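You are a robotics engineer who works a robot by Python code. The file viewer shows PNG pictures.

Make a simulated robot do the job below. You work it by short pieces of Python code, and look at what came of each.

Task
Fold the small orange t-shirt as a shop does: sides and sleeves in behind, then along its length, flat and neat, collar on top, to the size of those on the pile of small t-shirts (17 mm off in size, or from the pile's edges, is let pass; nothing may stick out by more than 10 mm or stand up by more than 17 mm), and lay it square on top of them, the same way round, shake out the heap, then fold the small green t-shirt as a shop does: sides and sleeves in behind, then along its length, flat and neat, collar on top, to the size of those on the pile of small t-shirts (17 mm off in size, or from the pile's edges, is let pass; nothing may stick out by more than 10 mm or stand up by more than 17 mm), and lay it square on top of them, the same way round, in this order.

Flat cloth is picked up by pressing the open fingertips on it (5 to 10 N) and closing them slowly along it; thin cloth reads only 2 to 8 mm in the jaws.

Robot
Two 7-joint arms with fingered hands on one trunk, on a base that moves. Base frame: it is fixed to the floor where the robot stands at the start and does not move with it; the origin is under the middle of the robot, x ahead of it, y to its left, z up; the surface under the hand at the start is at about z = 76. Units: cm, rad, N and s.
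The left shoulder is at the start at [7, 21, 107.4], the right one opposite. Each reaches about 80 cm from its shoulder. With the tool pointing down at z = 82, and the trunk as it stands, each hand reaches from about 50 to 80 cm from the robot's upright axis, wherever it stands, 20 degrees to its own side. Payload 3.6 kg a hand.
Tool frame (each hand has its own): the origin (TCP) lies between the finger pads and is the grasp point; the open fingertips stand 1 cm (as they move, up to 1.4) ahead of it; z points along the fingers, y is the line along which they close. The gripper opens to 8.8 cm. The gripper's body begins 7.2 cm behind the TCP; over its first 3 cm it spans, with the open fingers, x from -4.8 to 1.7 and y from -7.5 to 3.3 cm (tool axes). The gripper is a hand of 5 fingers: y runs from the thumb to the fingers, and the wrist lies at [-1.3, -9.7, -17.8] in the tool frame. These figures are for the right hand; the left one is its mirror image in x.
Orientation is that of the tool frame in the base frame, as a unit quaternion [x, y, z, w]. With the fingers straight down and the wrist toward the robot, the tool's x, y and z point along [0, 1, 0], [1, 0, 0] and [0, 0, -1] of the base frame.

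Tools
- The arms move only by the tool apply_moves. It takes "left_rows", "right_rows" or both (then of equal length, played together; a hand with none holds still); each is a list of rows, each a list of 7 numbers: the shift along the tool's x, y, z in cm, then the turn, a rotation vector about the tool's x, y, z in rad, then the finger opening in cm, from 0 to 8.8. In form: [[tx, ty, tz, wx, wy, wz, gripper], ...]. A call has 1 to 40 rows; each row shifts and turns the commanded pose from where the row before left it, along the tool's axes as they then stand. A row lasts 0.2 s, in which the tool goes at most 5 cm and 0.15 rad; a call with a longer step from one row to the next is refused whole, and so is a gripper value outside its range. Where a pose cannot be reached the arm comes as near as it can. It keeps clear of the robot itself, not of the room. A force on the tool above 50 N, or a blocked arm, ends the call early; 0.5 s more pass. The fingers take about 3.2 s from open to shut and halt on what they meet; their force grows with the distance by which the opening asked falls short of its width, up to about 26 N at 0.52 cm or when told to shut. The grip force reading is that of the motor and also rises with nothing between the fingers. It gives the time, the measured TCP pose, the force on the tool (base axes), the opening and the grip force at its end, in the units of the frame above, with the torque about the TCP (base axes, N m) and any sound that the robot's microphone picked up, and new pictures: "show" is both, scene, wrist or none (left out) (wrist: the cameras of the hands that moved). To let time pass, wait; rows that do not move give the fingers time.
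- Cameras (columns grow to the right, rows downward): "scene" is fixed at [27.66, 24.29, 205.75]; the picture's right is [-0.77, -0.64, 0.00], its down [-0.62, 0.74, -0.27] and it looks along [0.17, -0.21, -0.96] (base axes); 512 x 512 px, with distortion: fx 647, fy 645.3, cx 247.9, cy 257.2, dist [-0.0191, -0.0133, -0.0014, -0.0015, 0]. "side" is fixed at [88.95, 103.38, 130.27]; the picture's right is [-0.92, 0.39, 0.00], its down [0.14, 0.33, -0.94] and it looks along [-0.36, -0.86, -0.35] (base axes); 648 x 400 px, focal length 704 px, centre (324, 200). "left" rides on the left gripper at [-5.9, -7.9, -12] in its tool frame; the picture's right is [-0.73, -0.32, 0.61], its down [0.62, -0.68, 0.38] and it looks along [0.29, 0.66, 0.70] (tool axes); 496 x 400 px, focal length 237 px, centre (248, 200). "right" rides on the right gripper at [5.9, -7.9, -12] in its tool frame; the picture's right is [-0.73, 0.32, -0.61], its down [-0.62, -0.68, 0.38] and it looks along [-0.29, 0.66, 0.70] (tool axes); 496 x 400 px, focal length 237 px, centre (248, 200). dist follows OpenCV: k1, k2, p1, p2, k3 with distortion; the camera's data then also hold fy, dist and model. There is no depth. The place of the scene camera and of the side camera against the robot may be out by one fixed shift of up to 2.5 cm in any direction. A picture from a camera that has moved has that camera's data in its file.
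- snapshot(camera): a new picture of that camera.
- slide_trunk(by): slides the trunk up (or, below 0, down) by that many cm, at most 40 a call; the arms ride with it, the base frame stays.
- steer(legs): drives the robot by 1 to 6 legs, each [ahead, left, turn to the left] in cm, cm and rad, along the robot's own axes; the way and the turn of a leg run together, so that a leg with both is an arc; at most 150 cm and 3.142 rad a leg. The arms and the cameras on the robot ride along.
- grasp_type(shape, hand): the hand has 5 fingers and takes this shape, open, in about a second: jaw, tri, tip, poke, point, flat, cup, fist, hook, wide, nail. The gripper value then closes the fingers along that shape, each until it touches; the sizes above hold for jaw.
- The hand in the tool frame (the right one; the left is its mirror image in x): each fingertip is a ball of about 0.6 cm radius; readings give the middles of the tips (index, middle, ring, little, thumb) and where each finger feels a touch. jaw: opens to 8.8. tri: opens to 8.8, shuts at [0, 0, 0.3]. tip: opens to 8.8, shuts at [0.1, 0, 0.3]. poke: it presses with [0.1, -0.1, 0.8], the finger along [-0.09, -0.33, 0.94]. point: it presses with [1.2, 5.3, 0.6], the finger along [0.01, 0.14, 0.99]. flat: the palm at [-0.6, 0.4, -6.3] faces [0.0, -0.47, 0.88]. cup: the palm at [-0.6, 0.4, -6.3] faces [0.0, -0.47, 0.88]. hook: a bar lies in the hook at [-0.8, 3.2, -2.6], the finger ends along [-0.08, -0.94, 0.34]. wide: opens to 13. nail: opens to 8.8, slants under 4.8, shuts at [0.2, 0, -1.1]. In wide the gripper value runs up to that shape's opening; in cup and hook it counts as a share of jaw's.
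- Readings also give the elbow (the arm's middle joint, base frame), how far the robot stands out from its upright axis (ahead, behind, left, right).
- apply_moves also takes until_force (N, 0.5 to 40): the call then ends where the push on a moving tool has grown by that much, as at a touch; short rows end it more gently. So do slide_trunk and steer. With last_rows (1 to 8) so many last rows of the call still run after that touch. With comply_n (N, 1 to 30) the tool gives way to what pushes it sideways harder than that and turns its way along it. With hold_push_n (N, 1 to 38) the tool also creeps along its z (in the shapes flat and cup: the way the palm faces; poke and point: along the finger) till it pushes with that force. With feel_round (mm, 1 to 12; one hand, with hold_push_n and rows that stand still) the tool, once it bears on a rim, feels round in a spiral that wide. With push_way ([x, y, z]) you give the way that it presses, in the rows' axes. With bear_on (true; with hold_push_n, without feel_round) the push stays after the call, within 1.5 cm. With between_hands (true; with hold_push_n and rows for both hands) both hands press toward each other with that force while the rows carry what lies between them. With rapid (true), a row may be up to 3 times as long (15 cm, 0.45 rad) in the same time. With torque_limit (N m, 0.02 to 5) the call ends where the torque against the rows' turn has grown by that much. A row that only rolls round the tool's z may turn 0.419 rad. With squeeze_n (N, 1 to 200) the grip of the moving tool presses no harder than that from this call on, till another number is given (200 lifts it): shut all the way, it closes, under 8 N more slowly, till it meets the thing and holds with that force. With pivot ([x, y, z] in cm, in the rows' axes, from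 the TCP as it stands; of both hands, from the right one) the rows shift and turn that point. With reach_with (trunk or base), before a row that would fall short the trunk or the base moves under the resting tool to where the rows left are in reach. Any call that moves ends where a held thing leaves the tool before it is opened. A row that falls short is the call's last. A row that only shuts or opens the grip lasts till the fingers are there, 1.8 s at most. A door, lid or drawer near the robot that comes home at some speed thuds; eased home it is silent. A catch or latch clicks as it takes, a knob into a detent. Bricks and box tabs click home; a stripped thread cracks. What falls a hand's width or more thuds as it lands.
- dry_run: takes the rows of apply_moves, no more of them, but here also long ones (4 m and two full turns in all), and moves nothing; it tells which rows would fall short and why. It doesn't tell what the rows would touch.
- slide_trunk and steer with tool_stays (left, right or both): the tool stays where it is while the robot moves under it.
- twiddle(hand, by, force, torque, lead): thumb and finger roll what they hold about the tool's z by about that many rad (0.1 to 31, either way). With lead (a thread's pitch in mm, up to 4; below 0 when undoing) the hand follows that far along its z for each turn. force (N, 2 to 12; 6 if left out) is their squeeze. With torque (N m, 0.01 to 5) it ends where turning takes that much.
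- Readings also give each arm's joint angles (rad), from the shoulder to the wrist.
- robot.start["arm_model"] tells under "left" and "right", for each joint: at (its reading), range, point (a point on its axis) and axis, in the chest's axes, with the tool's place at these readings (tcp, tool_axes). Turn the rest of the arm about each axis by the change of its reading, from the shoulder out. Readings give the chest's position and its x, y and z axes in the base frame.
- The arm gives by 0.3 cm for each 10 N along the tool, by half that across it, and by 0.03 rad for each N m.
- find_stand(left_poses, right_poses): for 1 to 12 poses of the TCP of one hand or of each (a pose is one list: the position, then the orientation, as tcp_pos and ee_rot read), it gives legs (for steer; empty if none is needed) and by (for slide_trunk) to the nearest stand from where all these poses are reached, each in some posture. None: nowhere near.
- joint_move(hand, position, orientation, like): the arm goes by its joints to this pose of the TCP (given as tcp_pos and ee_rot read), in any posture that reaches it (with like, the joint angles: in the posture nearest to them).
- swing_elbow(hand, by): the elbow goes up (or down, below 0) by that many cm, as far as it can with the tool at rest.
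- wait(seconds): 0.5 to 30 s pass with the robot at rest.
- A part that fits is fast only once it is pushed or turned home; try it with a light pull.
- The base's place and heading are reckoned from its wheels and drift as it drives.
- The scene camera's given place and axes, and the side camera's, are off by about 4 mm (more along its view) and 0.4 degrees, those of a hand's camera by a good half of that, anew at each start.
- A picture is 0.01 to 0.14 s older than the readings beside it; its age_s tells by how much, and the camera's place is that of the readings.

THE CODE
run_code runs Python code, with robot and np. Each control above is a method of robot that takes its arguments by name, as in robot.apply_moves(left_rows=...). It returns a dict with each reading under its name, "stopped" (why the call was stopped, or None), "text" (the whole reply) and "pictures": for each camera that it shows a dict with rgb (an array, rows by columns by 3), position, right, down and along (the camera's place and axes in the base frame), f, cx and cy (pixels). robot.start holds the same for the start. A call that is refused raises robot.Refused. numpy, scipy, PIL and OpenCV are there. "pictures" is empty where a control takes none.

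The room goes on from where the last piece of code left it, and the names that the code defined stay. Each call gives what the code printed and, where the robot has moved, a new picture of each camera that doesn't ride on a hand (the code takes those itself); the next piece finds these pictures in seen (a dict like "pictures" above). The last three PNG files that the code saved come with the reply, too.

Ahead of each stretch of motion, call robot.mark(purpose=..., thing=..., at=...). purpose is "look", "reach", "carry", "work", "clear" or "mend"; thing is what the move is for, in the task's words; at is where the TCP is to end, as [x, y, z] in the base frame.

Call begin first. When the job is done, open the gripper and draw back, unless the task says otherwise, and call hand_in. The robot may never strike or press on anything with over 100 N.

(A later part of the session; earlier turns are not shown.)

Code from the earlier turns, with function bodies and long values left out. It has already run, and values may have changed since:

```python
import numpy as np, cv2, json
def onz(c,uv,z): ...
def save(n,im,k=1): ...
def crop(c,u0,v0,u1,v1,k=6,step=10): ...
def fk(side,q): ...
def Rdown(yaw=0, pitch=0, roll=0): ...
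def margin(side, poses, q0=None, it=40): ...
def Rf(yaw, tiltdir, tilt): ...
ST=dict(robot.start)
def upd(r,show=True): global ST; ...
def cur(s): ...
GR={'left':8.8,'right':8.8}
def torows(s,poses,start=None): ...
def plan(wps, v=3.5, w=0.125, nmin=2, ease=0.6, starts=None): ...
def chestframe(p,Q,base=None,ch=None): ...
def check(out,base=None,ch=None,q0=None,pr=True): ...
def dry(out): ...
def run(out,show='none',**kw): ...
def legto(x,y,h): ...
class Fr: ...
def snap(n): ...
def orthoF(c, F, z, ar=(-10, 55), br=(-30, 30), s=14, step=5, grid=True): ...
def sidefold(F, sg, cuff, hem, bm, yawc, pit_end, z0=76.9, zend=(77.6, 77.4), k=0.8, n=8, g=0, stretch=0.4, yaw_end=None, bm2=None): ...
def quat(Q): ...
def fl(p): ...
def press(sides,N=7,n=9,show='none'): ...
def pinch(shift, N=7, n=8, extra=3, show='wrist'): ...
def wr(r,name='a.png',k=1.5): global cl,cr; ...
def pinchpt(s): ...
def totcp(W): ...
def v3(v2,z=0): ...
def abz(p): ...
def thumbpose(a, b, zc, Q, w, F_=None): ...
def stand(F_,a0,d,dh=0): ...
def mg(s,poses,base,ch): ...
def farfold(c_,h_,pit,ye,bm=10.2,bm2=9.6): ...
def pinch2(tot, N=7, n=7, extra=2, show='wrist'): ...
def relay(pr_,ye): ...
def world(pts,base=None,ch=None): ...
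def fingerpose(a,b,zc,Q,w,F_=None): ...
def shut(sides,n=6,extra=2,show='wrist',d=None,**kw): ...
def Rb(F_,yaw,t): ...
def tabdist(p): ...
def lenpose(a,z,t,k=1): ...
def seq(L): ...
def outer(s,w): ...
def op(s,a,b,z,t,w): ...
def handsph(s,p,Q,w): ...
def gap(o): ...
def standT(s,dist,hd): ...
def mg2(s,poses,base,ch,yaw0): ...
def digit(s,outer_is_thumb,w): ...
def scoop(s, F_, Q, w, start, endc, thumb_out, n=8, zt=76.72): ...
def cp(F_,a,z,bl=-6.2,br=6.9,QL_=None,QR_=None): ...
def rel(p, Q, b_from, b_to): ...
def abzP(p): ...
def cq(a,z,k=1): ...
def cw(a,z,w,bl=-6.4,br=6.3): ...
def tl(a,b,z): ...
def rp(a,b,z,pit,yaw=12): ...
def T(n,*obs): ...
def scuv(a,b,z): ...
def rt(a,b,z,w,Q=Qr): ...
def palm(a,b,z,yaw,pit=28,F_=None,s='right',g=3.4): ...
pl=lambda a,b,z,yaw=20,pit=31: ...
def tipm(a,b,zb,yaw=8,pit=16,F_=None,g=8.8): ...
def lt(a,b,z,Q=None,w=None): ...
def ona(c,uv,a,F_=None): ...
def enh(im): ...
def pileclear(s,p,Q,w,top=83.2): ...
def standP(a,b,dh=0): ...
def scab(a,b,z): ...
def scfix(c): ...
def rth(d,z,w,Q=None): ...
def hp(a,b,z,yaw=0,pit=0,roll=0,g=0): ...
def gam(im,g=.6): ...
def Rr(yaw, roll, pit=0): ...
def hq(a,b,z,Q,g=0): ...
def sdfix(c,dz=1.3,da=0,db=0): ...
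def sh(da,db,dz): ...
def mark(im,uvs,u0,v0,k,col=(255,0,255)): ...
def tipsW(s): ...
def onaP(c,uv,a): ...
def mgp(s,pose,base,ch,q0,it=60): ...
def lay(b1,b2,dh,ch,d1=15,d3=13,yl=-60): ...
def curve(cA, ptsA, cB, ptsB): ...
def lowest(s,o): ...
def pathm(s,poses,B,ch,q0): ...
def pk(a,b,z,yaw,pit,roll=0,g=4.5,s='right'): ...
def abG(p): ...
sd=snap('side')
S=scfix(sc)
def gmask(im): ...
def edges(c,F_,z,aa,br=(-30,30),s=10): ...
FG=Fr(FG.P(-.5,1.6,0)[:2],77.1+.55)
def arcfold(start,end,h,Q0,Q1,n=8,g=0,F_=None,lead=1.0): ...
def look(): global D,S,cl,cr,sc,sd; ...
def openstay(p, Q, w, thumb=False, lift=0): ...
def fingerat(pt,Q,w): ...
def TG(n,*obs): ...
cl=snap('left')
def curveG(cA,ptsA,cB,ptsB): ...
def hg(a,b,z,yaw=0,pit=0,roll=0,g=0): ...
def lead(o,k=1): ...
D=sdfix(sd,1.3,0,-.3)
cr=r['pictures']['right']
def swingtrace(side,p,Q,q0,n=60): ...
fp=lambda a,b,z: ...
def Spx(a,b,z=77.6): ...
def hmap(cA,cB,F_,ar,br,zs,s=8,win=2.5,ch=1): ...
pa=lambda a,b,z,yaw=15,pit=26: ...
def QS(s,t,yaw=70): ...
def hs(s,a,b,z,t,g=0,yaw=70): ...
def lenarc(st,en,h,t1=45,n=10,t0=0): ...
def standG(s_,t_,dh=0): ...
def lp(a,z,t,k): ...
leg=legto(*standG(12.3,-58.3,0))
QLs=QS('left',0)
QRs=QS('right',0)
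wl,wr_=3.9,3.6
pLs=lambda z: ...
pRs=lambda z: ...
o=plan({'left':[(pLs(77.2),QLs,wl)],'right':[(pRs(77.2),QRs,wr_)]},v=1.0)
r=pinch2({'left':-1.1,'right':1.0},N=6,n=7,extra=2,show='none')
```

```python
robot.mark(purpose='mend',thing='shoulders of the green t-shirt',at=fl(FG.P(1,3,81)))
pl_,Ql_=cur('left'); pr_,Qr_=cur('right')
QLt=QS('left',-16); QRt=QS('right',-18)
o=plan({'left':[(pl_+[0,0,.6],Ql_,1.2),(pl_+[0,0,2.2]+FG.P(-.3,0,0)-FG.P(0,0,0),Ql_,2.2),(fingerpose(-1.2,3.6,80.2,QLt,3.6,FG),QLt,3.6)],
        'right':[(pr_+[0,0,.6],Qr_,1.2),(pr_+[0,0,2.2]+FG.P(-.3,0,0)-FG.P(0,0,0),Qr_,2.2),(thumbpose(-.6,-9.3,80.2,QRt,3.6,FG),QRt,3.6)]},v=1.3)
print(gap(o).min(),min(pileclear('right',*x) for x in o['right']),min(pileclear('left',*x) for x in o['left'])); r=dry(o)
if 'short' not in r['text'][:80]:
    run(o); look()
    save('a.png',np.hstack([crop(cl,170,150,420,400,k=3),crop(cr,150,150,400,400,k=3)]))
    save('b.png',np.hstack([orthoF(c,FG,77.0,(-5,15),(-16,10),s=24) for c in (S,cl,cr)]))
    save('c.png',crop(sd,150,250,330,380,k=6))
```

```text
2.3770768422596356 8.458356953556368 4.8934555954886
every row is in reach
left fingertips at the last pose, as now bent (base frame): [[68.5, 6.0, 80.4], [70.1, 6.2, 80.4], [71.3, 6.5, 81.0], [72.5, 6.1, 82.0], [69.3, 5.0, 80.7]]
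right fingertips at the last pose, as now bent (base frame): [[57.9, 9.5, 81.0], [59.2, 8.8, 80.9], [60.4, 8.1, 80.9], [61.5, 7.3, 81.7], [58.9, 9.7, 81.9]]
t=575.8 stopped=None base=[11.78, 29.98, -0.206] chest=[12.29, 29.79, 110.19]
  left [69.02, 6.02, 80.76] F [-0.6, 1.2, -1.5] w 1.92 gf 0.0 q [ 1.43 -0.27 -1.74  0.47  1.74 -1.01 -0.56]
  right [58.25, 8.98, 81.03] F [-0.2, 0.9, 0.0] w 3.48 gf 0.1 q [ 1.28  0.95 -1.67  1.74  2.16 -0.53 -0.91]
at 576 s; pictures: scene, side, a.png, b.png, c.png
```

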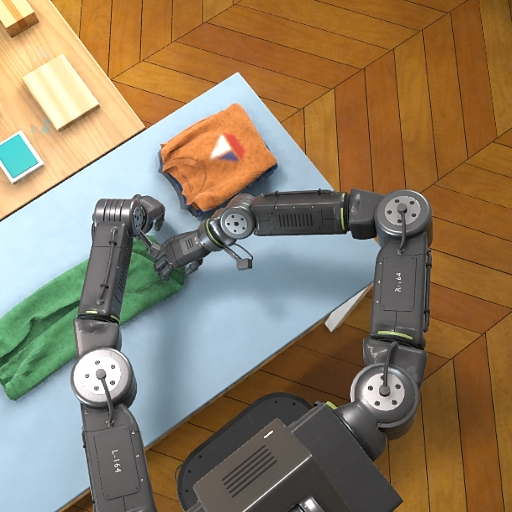

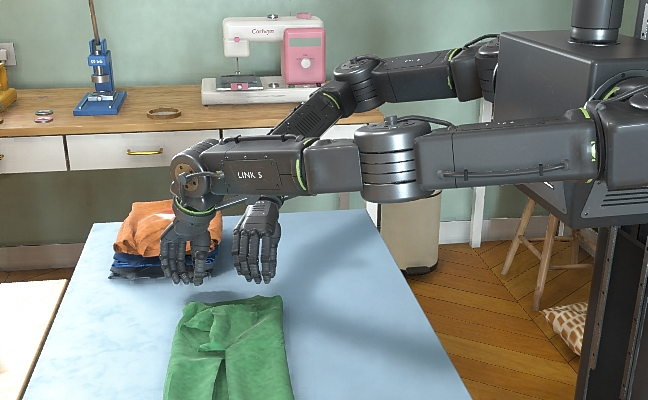

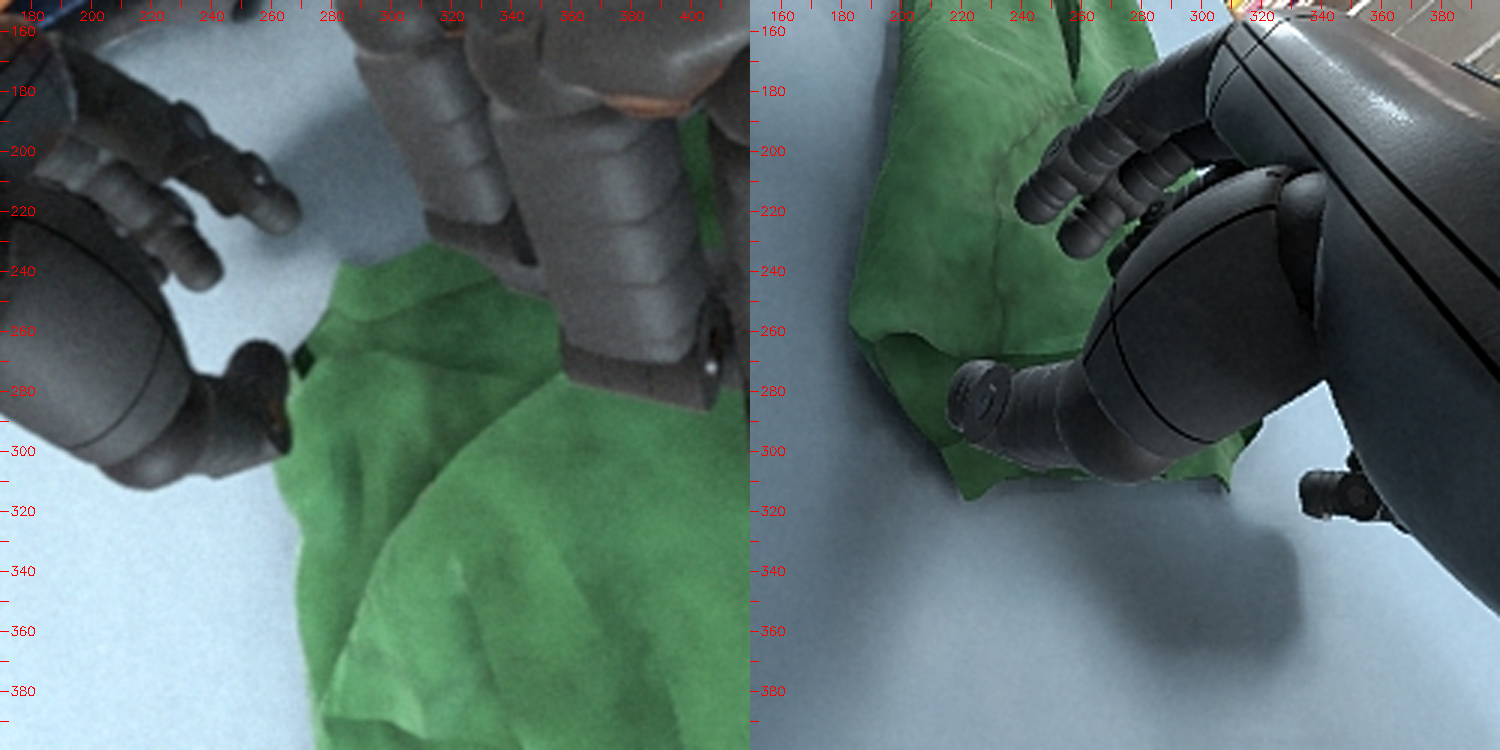

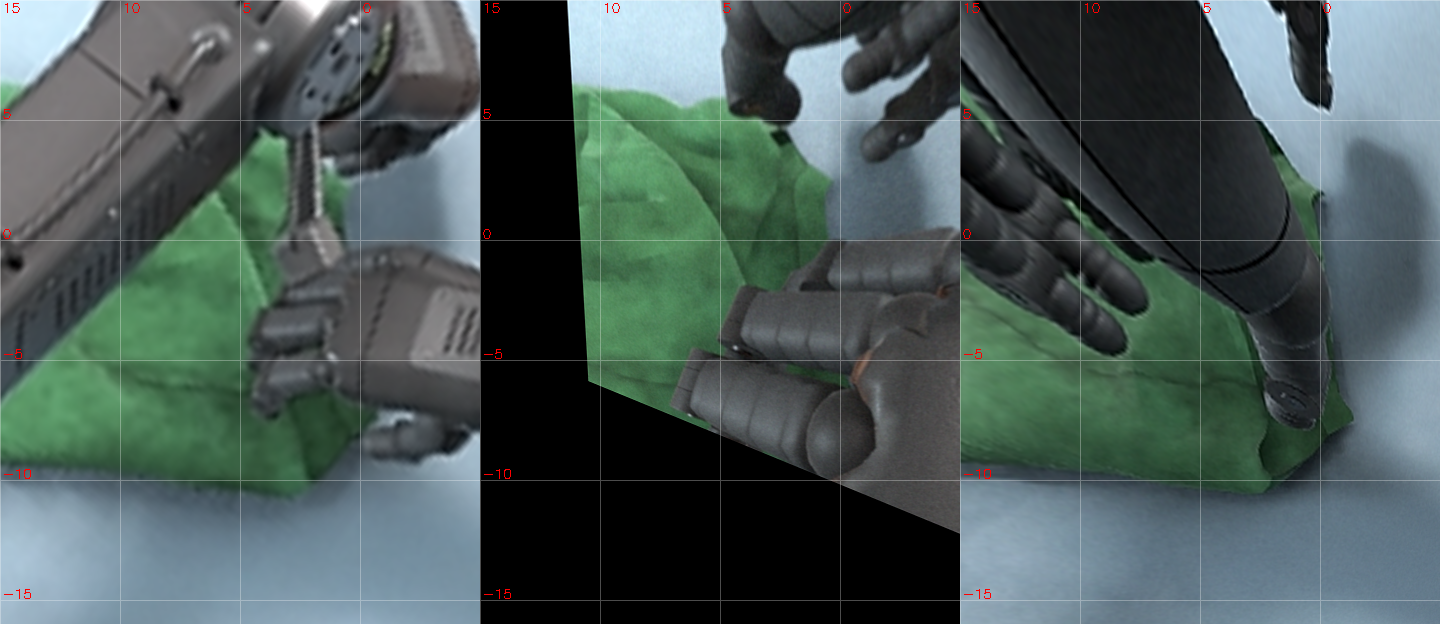

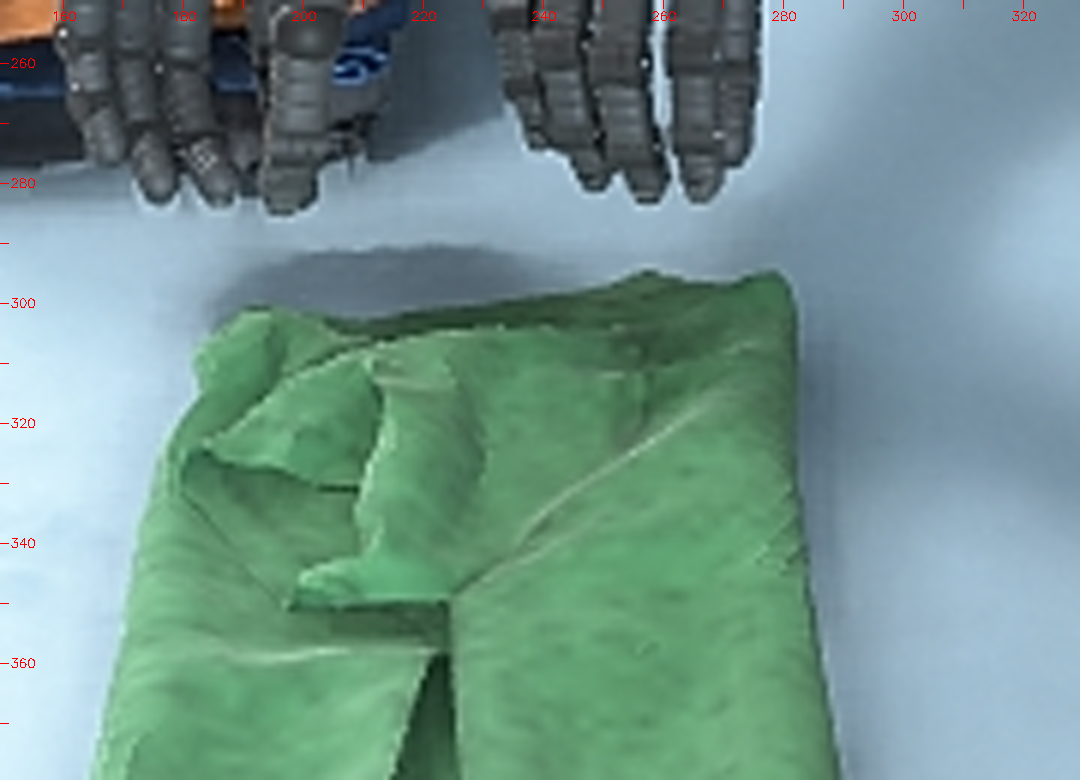

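```python
print(ST['left_fingertips'],ST['left_width'],ST['left_shape']); print(ST['text'][:1500])
TG('far corner',(cl,(270,270)),(D,(193,302)))
TG('near corner',(cr,(183,257)),(D,(280,296)))
TG('near neck',(cr,(222,316)),(D,(257,295)))
TG('far neck',(cr,(309,313)),(cl,(283,237)))
```

```text
[[-0.49, -0.61, -0.24], [0.86, 0.03, -0.86], [2.33, 2.4, 0.04], [3.57, 2.57, -1.04], [0.05, 0.46, -0.87]] 1.92 jaw
clock: 575.8
left_tcp_pos: [69.02, 6.02, 80.76]
left_ee_rot: [0.988, 0.066, 0.038, -0.134]
left_force: [-0.6, 1.2, -1.5]
left_moment: [-0.19, -0.07, 0.06]
left_width: 1.92
left_finger_force: 0.0
left_shape: jaw
left_fingertips: [[-0.49, -0.61, -0.24], [0.86, 0.03, -0.86], [2.33, 2.4, 0.04], [3.57, 2.57, -1.04], [0.05, 0.46, -0.87]]
left_joint angles: [1.431, -0.272, -1.74, 0.473, 1.744, -1.012, -0.555]
left_elbow: [48.7, 32.6, 105.7]
right_tcp_pos: [58.25, 8.98, 81.03]
right_ee_rot: [0.275, 0.948, 0.16, -0.011]
right_force: [-0.2, 0.9, 0.0]
right_moment: [-0.08, -0.01, -0.06]
right_width: 3.48
right_finger_force: 0.1
right_shape: jaw
right_fingertips: [[0.52, 2.4, 0.41], [-0.88, 2.42, 0.27], [-2.29, 2.41, -0.03], [-3.59, 2.62, -1.03], [-0.02, -2.38, 0.2]]
right_joint angles: [1.285, 0.948, -1.67, 1.74, 2.164, -0.529, -0.906]
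right_elbow: [28.7, -18.7, 104.2]
left joints allow a turn about the tool's z of: [0.0, -0.873]
right joints allow a turn about the tool's z of: [0.175, -1.745]
trunk travel left (down, up): [-63.8, 30.2]
robot x, y, heading: [11.78, 29.98, -0.206]
stands out: [66.0, 27.0, 27.0, 51.0]
chest position: [12.29, 29.79, 110.19]
chest axes: [[0.979, -0.204, -0.0033], [0.204, 0.979, 0.0016], [0.003, -0.0022, 1.0]]
stops so far: 2
far corner [ 2.47  3.41 78.58] [0.01 0.01]
near corner [  1.81 -10.46  77.79] [0.38 0.38]
near neck [-1.25 -6.94 76.66] [0.26 0.26]
far neck [ 0.23  2.78 76.38] [0.01 0.01]
at 576 s; pictures: none, as the robot has not moved
```

```python
upd(robot.wait(seconds=0.6)); print(ST['left_fingertips']); look()
save('a.png',crop(cl,170,150,420,400,k=3))
```

```text
t=576.9 stopped=None base=[11.78, 29.98, -0.206] chest=[12.29, 29.79, 110.19]
  left [69.02, 6.04, 80.74] F [-0.3, 0.8, -1.6] w 3.12 gf 0.0 q [ 1.43 -0.27 -1.74  0.47  1.74 -1.01 -0.55]
  right [58.25, 8.98, 81.03] F [0.1, 0.3, 0.3] w 3.48 gf 0.0 q [ 1.28  0.95 -1.67  1.74  2.16 -0.53 -0.91]
[[-0.71, 2.49, 0.54], [1.0, 2.39, 0.34], [2.33, 2.4, 0.04], [3.57, 2.57, -1.04], [0.32, -2.61, 0.16]]
at 577 s; pictures: scene, side, a.png
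```

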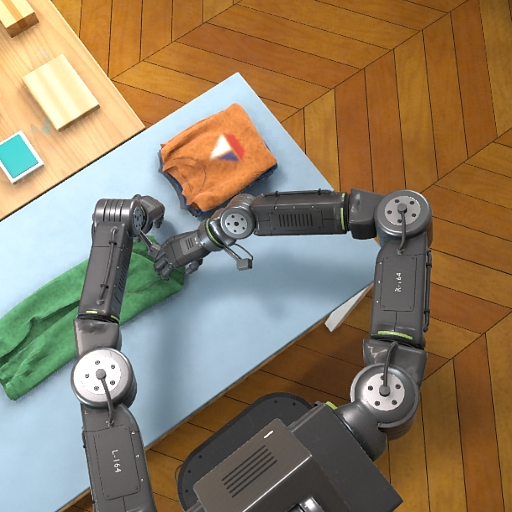

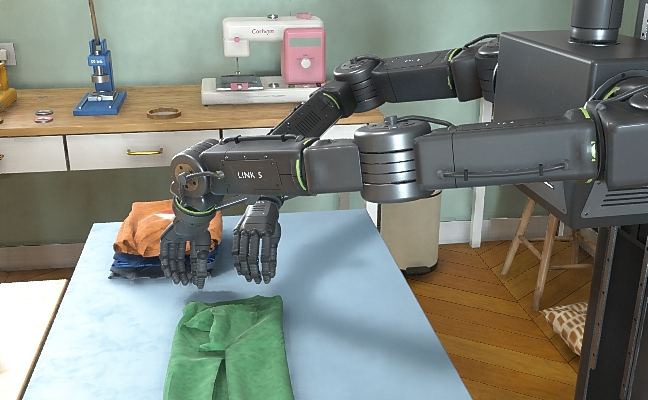

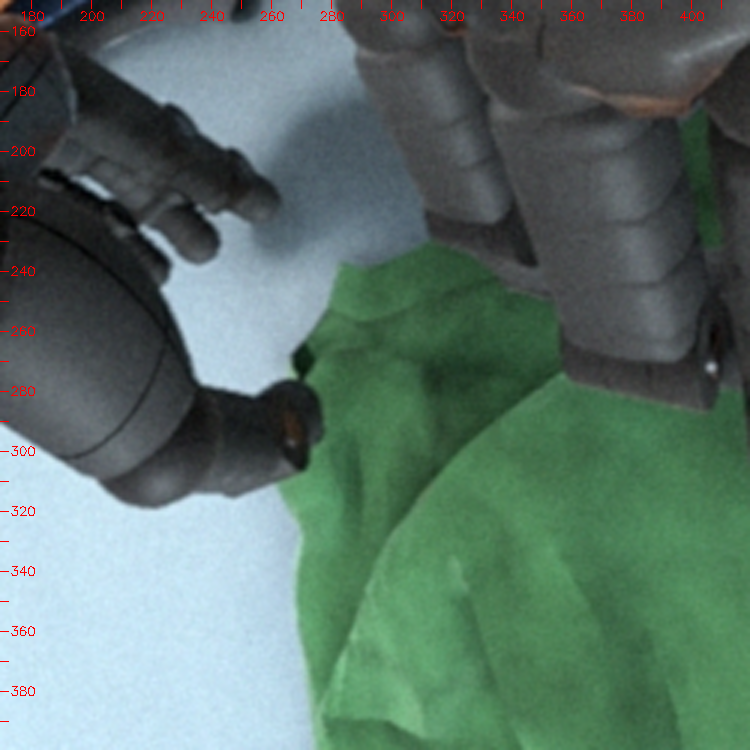

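```python
QL2=QS('left',-4,76); QR2=QS('right',-6,75); wl,wr_=3.7,4.0
pL2=lambda z: fingerpose(1.0,2.75,z,QL2,wl,FG); pR2=lambda z: thumbpose(0.7,-8.4,z,QR2,wr_,FG)
robot.mark(purpose='reach',thing='shoulders of the green t-shirt',at=fl(pL2(77)))
o=plan({'left':[(pL2(79.6),QL2,wl),(pL2(77.0),QL2,wl)],'right':[(pR2(79.4),QR2,wr_),(pR2(77.0),QR2,wr_)]},v=1.2)
print(gap(o).round(1)); r=dry(o)
if 'short' not in r['text'][:80]:
    run(o); press(['left','right'],N=8,n=5); look()
    print([abG(t).round(1) for t in tipsW('right')]);print([abG(t).round(1) for t in tipsW('left')])
    print([l for l in ST['text'].split('\n') if 'touch' in l])
    save('a.png',np.hstack([crop(cl,170,150,370,350,k=4),crop(cr,150,170,350,370,k=4)]))
```

```text
[2.9 2.7 2.5 2.6 2.6 2.6 2.6]
every row is in reach
left fingertips at the last pose, as now bent (base frame): [[68.4, 6.2, 76.7], [70.1, 6.3, 76.9], [71.4, 6.3, 77.3], [72.7, 6.1, 78.3], [69.2, 11.3, 77.5]]
right fingertips at the last pose, as now bent (base frame): [[60.0, 13.0, 77.3], [61.2, 12.4, 77.4], [62.5, 11.7, 77.7], [63.7, 11.2, 78.6], [58.2, 8.5, 77.1]]
t=579.6 stopped=None base=[11.78, 29.98, -0.206] chest=[12.3, 29.84, 110.15]
  left [69.02, 8.69, 77.43] F [-0.3, 0.4, 0.7] w 3.56 gf 0.0 q [ 1.32 -0.04 -1.62  0.72  1.81 -0.88 -0.74]
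  right [59.32, 10.6, 77.54] F [0.4, 0.3, 0.1] w 3.9 gf 0.1 q [ 1.43  0.78 -1.88  1.67  1.93 -0.54 -0.71]
t=581.3 stopped=None base=[11.78, 29.98, -0.206] chest=[12.11, 29.93, 110.16]
  left [68.94, 8.69, 77.22] F [0.0, 1.5, 8.0] w 3.9 gf 6.6 q [ 1.32 -0.04 -1.61  0.7   1.81 -0.88 -0.75]
  right [59.37, 10.71, 77.31] F [0.5, -0.9, 9.2] w 3.93 gf 0.1 q [ 1.42  0.77 -1.88  1.66  1.93 -0.54 -0.71]
[array([ 5.9, -7.5, 77.2]), array([ 5.6, -6.1, 77.2]), array([ 5.2, -4.8, 77.4]), array([ 4.9, -3.4, 78.4]), array([ 0.7, -8.4, 76.8])]
[array([ 1. ,  2.2, 76.8]), array([ 1.2,  3.6, 76.7]), array([ 1.6,  4.9, 77.1]), array([ 1.7,  6.2, 78.1]), array([ 5.8,  1.4, 77.2])]
[]
at 581 s; pictures: scene, side, a.png
```

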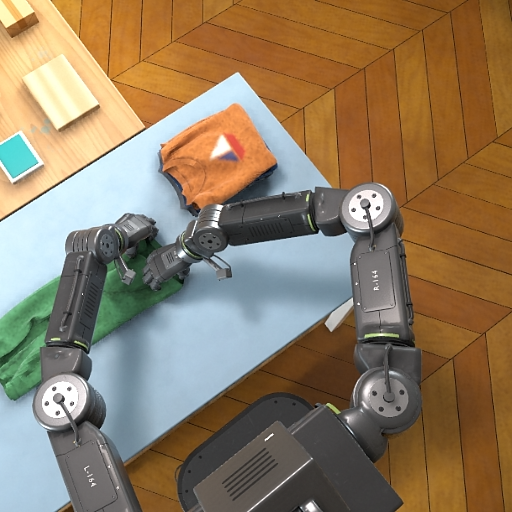

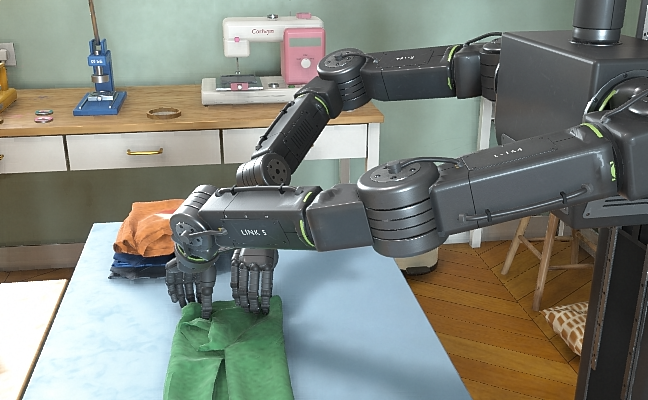

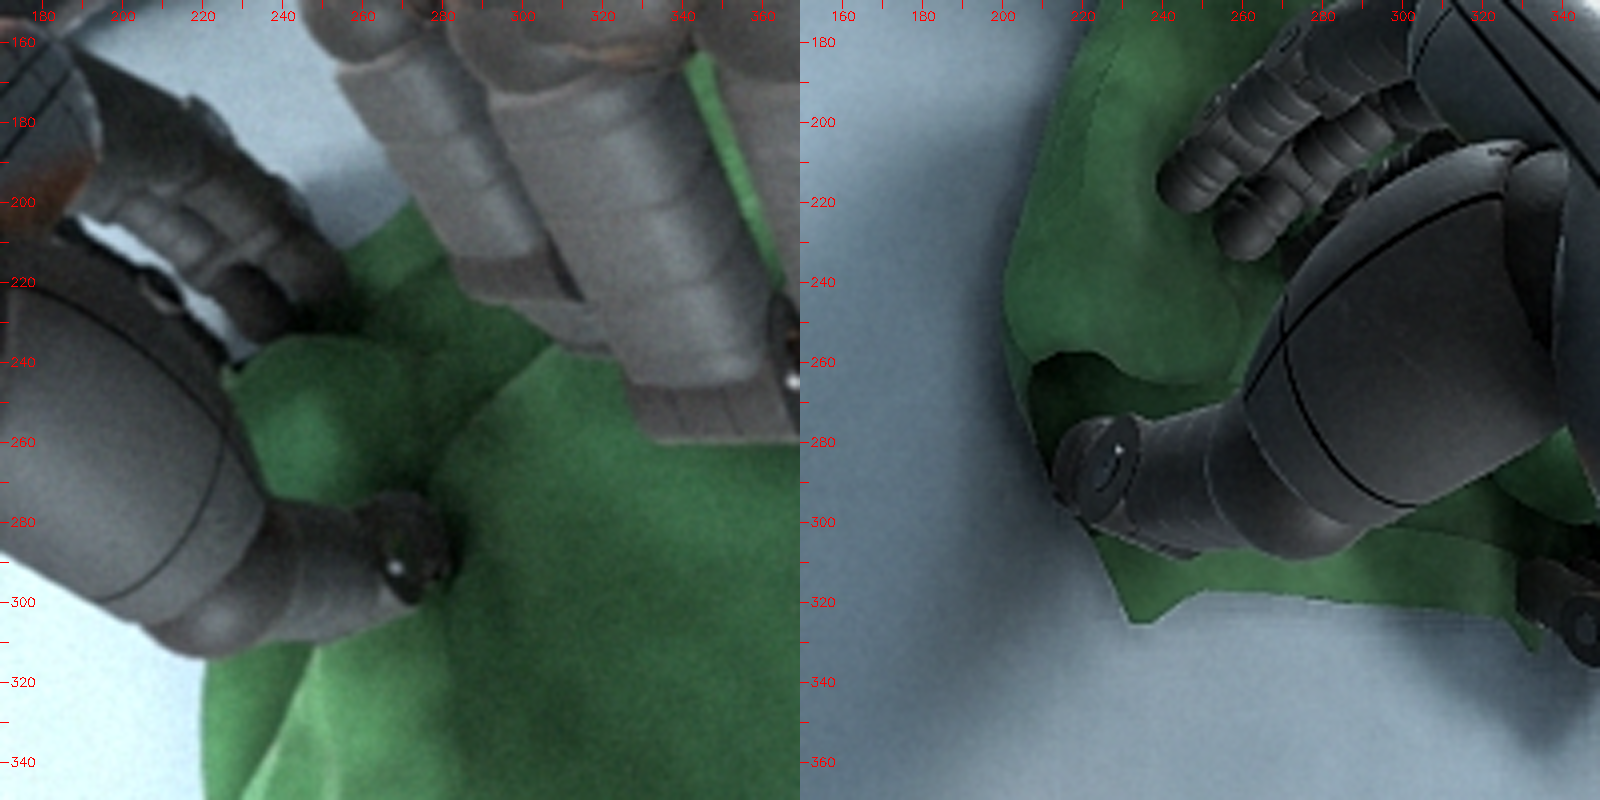

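```python
r=pinch2({'left':0.3,'right':-0.2},N=7,n=9,extra=2,show='none'); look()
print(abG(pinchpt('left')),abG(pinchpt('right')))
print([abG(t).round(1) for t in tipsW('right')]);print([abG(t).round(1) for t in tipsW('left')])
save('a.png',np.hstack([crop(cl,170,150,370,350,k=4),crop(cr,150,150,350,350,k=4)]))
save('c.png',crop(sd,150,250,330,380,k=6))
```

```text
t=586.8 stopped=None base=[11.78, 29.98, -0.206] chest=[12.14, 29.92, 110.16]
  left [69.01, 8.38, 77.17] F [-0.7, 0.0, 8.5] w 0.36 gf 26.4 q [ 1.31 -0.06 -1.61  0.67  1.81 -0.89 -0.76]
  right [59.3, 10.61, 77.11] F [1.6, 1.0, 6.2] w 1.01 gf 26.2 q [ 1.41  0.78 -1.86  1.66  1.94 -0.53 -0.72]
[ 2.49  2.37 77.13] [ 3.75 -7.58 77.17]
[array([ 4.5, -8.1, 76.9]), array([ 4.2, -6.5, 77. ]), array([ 3.5, -5.1, 77. ]), array([ 3. , -4. , 78.1]), array([ 3. , -7.9, 77.1])]
[array([ 2. ,  2.1, 76.8]), array([ 2.7,  3.4, 76.9]), array([ 3.2,  4.6, 77.2]), array([ 3.3,  5.8, 78.1]), array([ 2.9,  2.4, 77.3])]
at 587 s; pictures: scene, side, a.png, c.png
```

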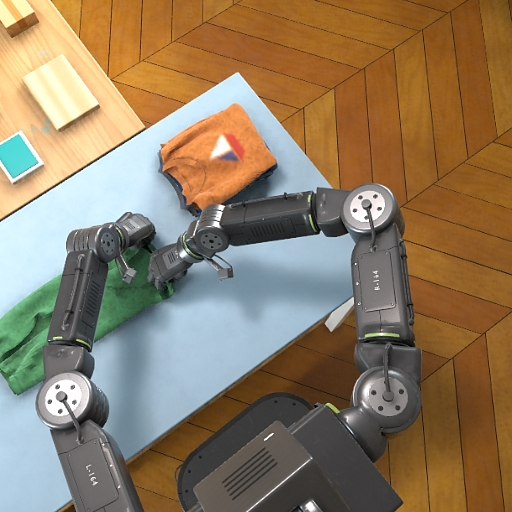

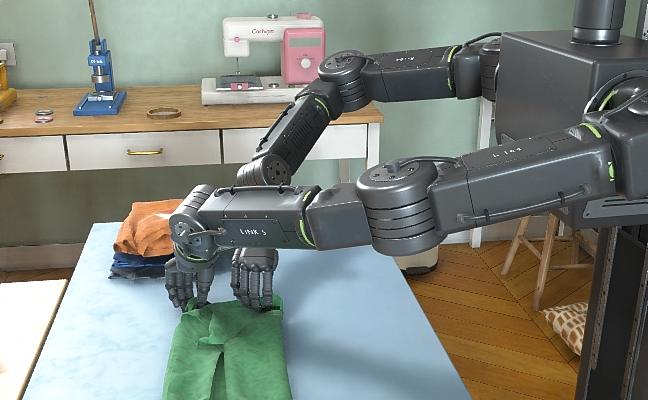

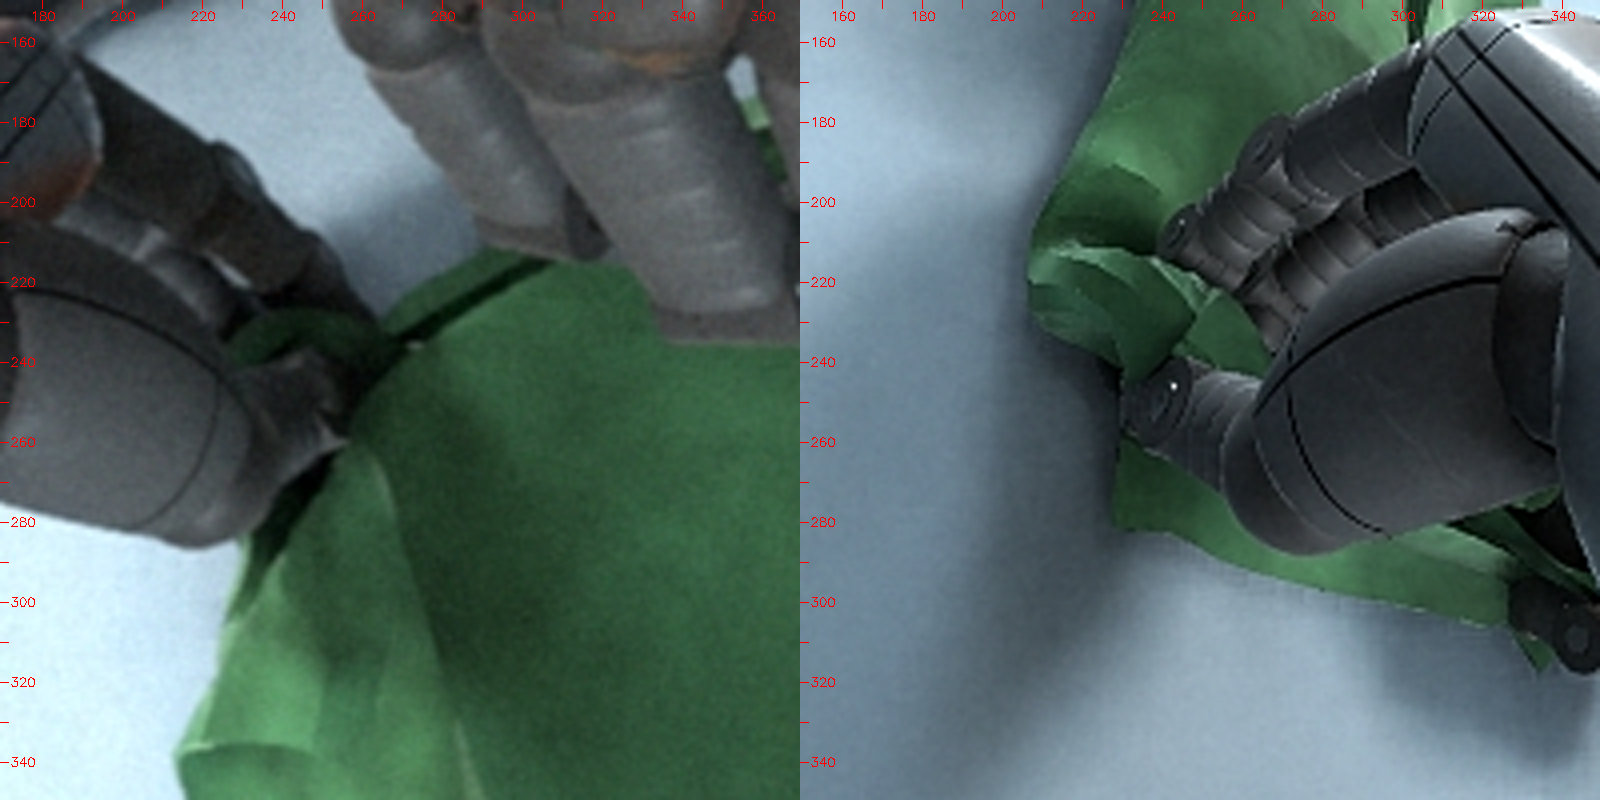

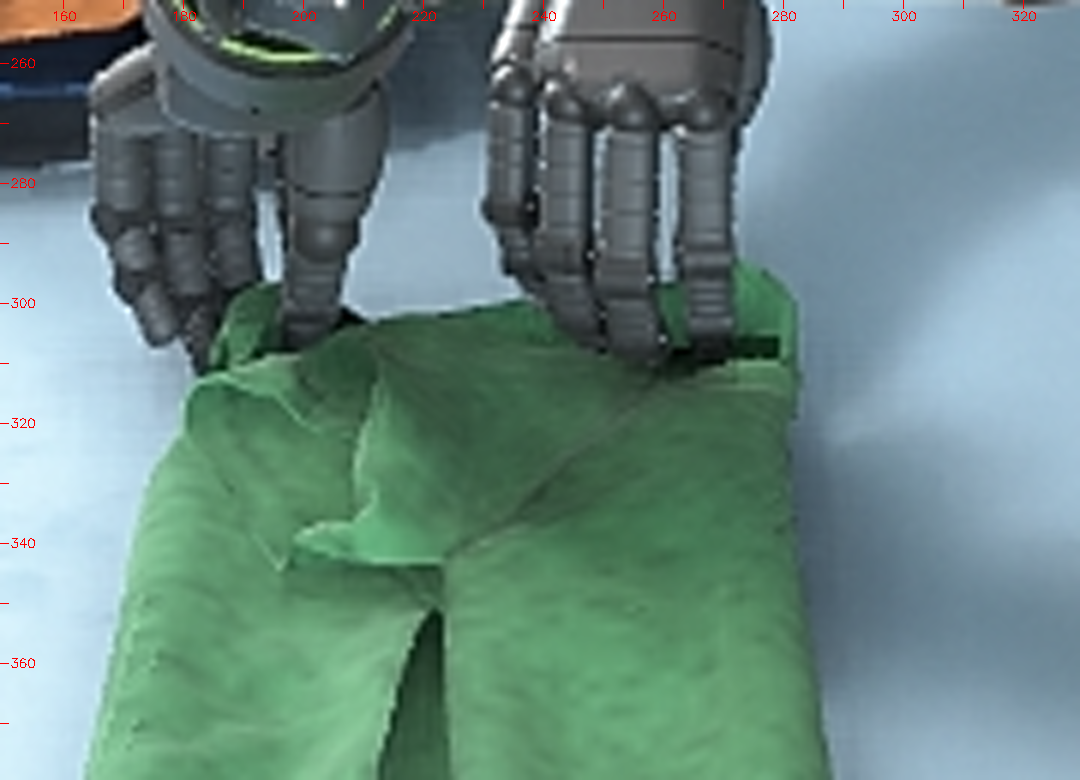

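```python
def lp2(a,z,t,k,g=0):
    return {'left':hs('left',a,2.37+1.2*k,z,t,g,yaw=76-6*k),'right':hs('right',a+1.26-2.0*k,-7.58+1.2*k,z,t,g,yaw=75-5*k)}
print(abG(onz(S,(13.5,393.5),77)))
A1=seq([lp2(2.9,80.5,-2,0),lp2(5.2,85.5,7,.15),lp2(10.0,89.5,20,.45)])
o=plan(A1,v=2.2); print(gap(o).round(1)); r=dry(o)
robot.mark(purpose='work',thing='collar end of the green t-shirt',at=fl(A1['left'][-1][0]))
if 'short' not in r['text'][:80]:
    run(o); look()
    save('a.png',np.hstack([cl['rgb'],cr['rgb']]),1.7)
    save('c.png',crop(sd,120,170,360,400,k=4))
```

```text
[41.04 -7.52 77.  ]
[3.  3.  3.  2.9 2.9 2.9 2.9 2.9 2.9]
every row is in reach
left fingertips at the last pose, as now bent (base frame): [[70.6, 14.5, 89.0], [72.2, 14.9, 88.9], [73.5, 15.3, 88.8], [74.8, 15.6, 89.7], [71.2, 15.5, 89.0]]
right fingertips at the last pose, as now bent (base frame): [[61.1, 18.1, 88.6], [62.6, 17.5, 88.8], [63.8, 16.6, 89.1], [64.9, 16.4, 90.3], [61.0, 16.9, 89.4]]
t=589.4 stopped=None base=[11.78, 29.98, -0.206] chest=[12.36, 29.94, 110.18]
  left [71.06, 15.66, 88.93] F [0.0, -1.2, 1.1] w 0.31 gf 25.9 q [ 1.3   0.4  -1.34  1.17  2.01 -0.85 -0.81]
  right [61.23, 17.01, 89.35] F [1.0, -0.5, -1.3] w 0.96 gf 25.8 q [ 1.87  0.39 -1.99  1.66  1.75 -0.94 -0.09]
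at 590 s; pictures: scene, side, a.png, c.png
```

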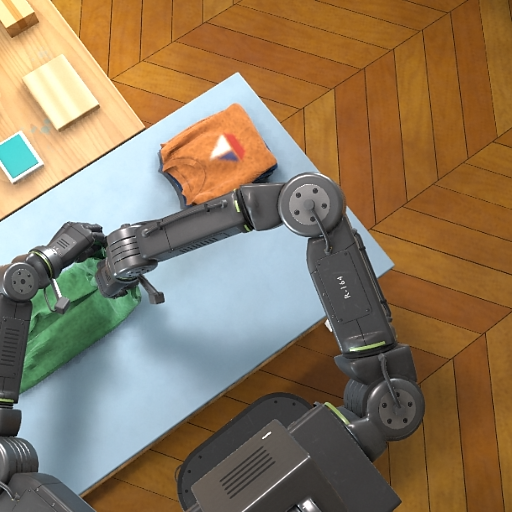

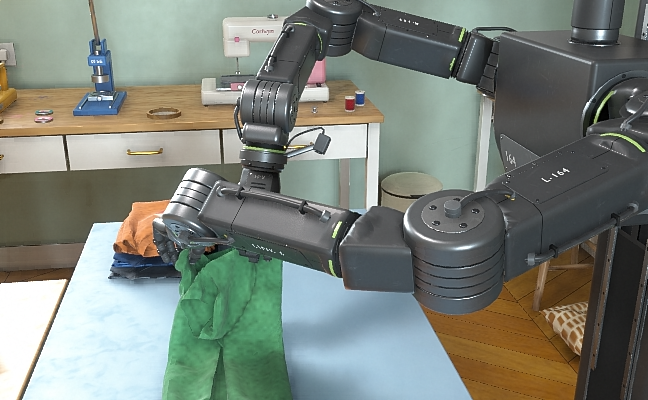

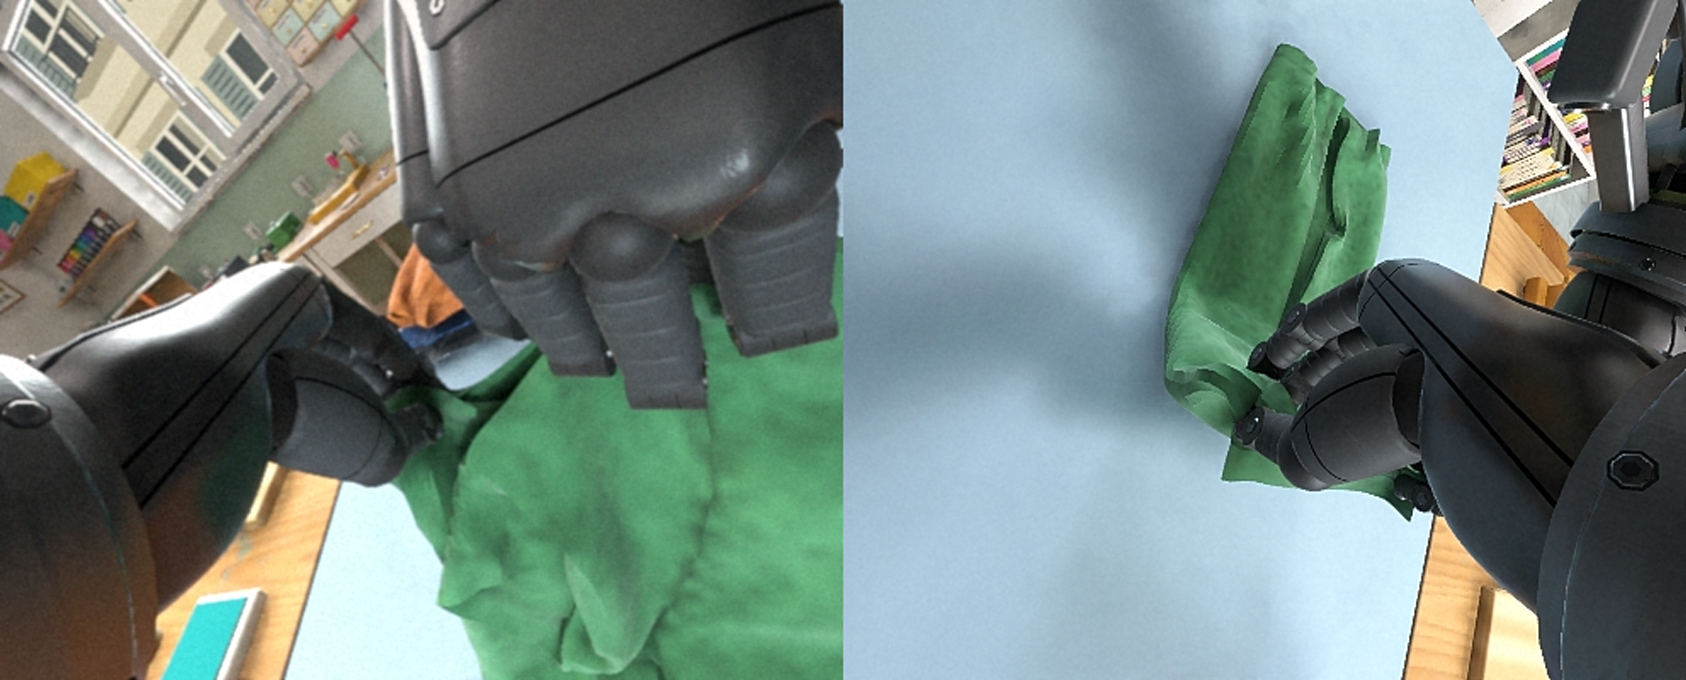

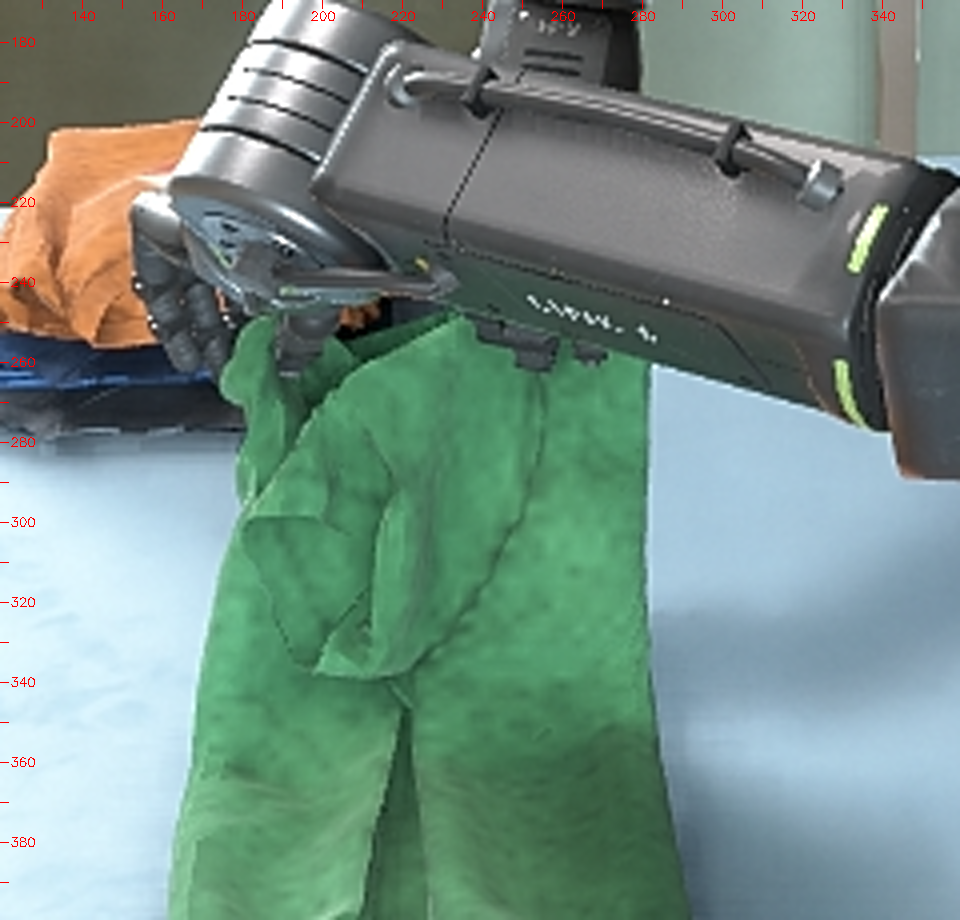

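```python
imh=orthoF(cr,FG,77.0,(15,48),(-16,12),s=20); crH=cr
robot.mark(purpose='work',thing='collar end of the green t-shirt',at=fl(cur('left')[0]+FG.P(21,0,0)-FG.P(0,0,0)))
x,y,h=ST['robot x, y, heading']; d=FG.P(20.6,0.2,0)-FG.P(0,0,0)
leg=legto(x+d[0],y+d[1],h); print(leg)
upd(robot.steer(legs=[leg])); look()
print(abG(pinchpt('left')),abG(pinchpt('right')))
save('a.png',np.hstack([cl['rgb'],cr['rgb']]),1.7)
save('b.png',np.vstack([imh,orthoF(S,FG,77.3,(10,43),(-16,12),s=20)]))
```

```text
[0.39668004468842283, 20.5971513793084, 0.0]
t=591.8 stopped=None base=[16.94, 50.77, -0.204] chest=[17.14, 50.71, 110.18]
  left [75.84, 36.48, 88.94] F [-0.2, -1.4, 1.7] w 0.31 gf 25.7 q [ 1.3   0.41 -1.34  1.17  2.01 -0.85 -0.81]
  right [66.02, 37.84, 89.39] F [0.5, -0.1, -1.2] w 0.96 gf 25.3 q [ 1.87  0.39 -1.99  1.66  1.75 -0.94 -0.09]
[31.44  3.06 89.13] [31.75 -6.82 89.19]
at 592 s; pictures: scene, side, a.png, b.png
```

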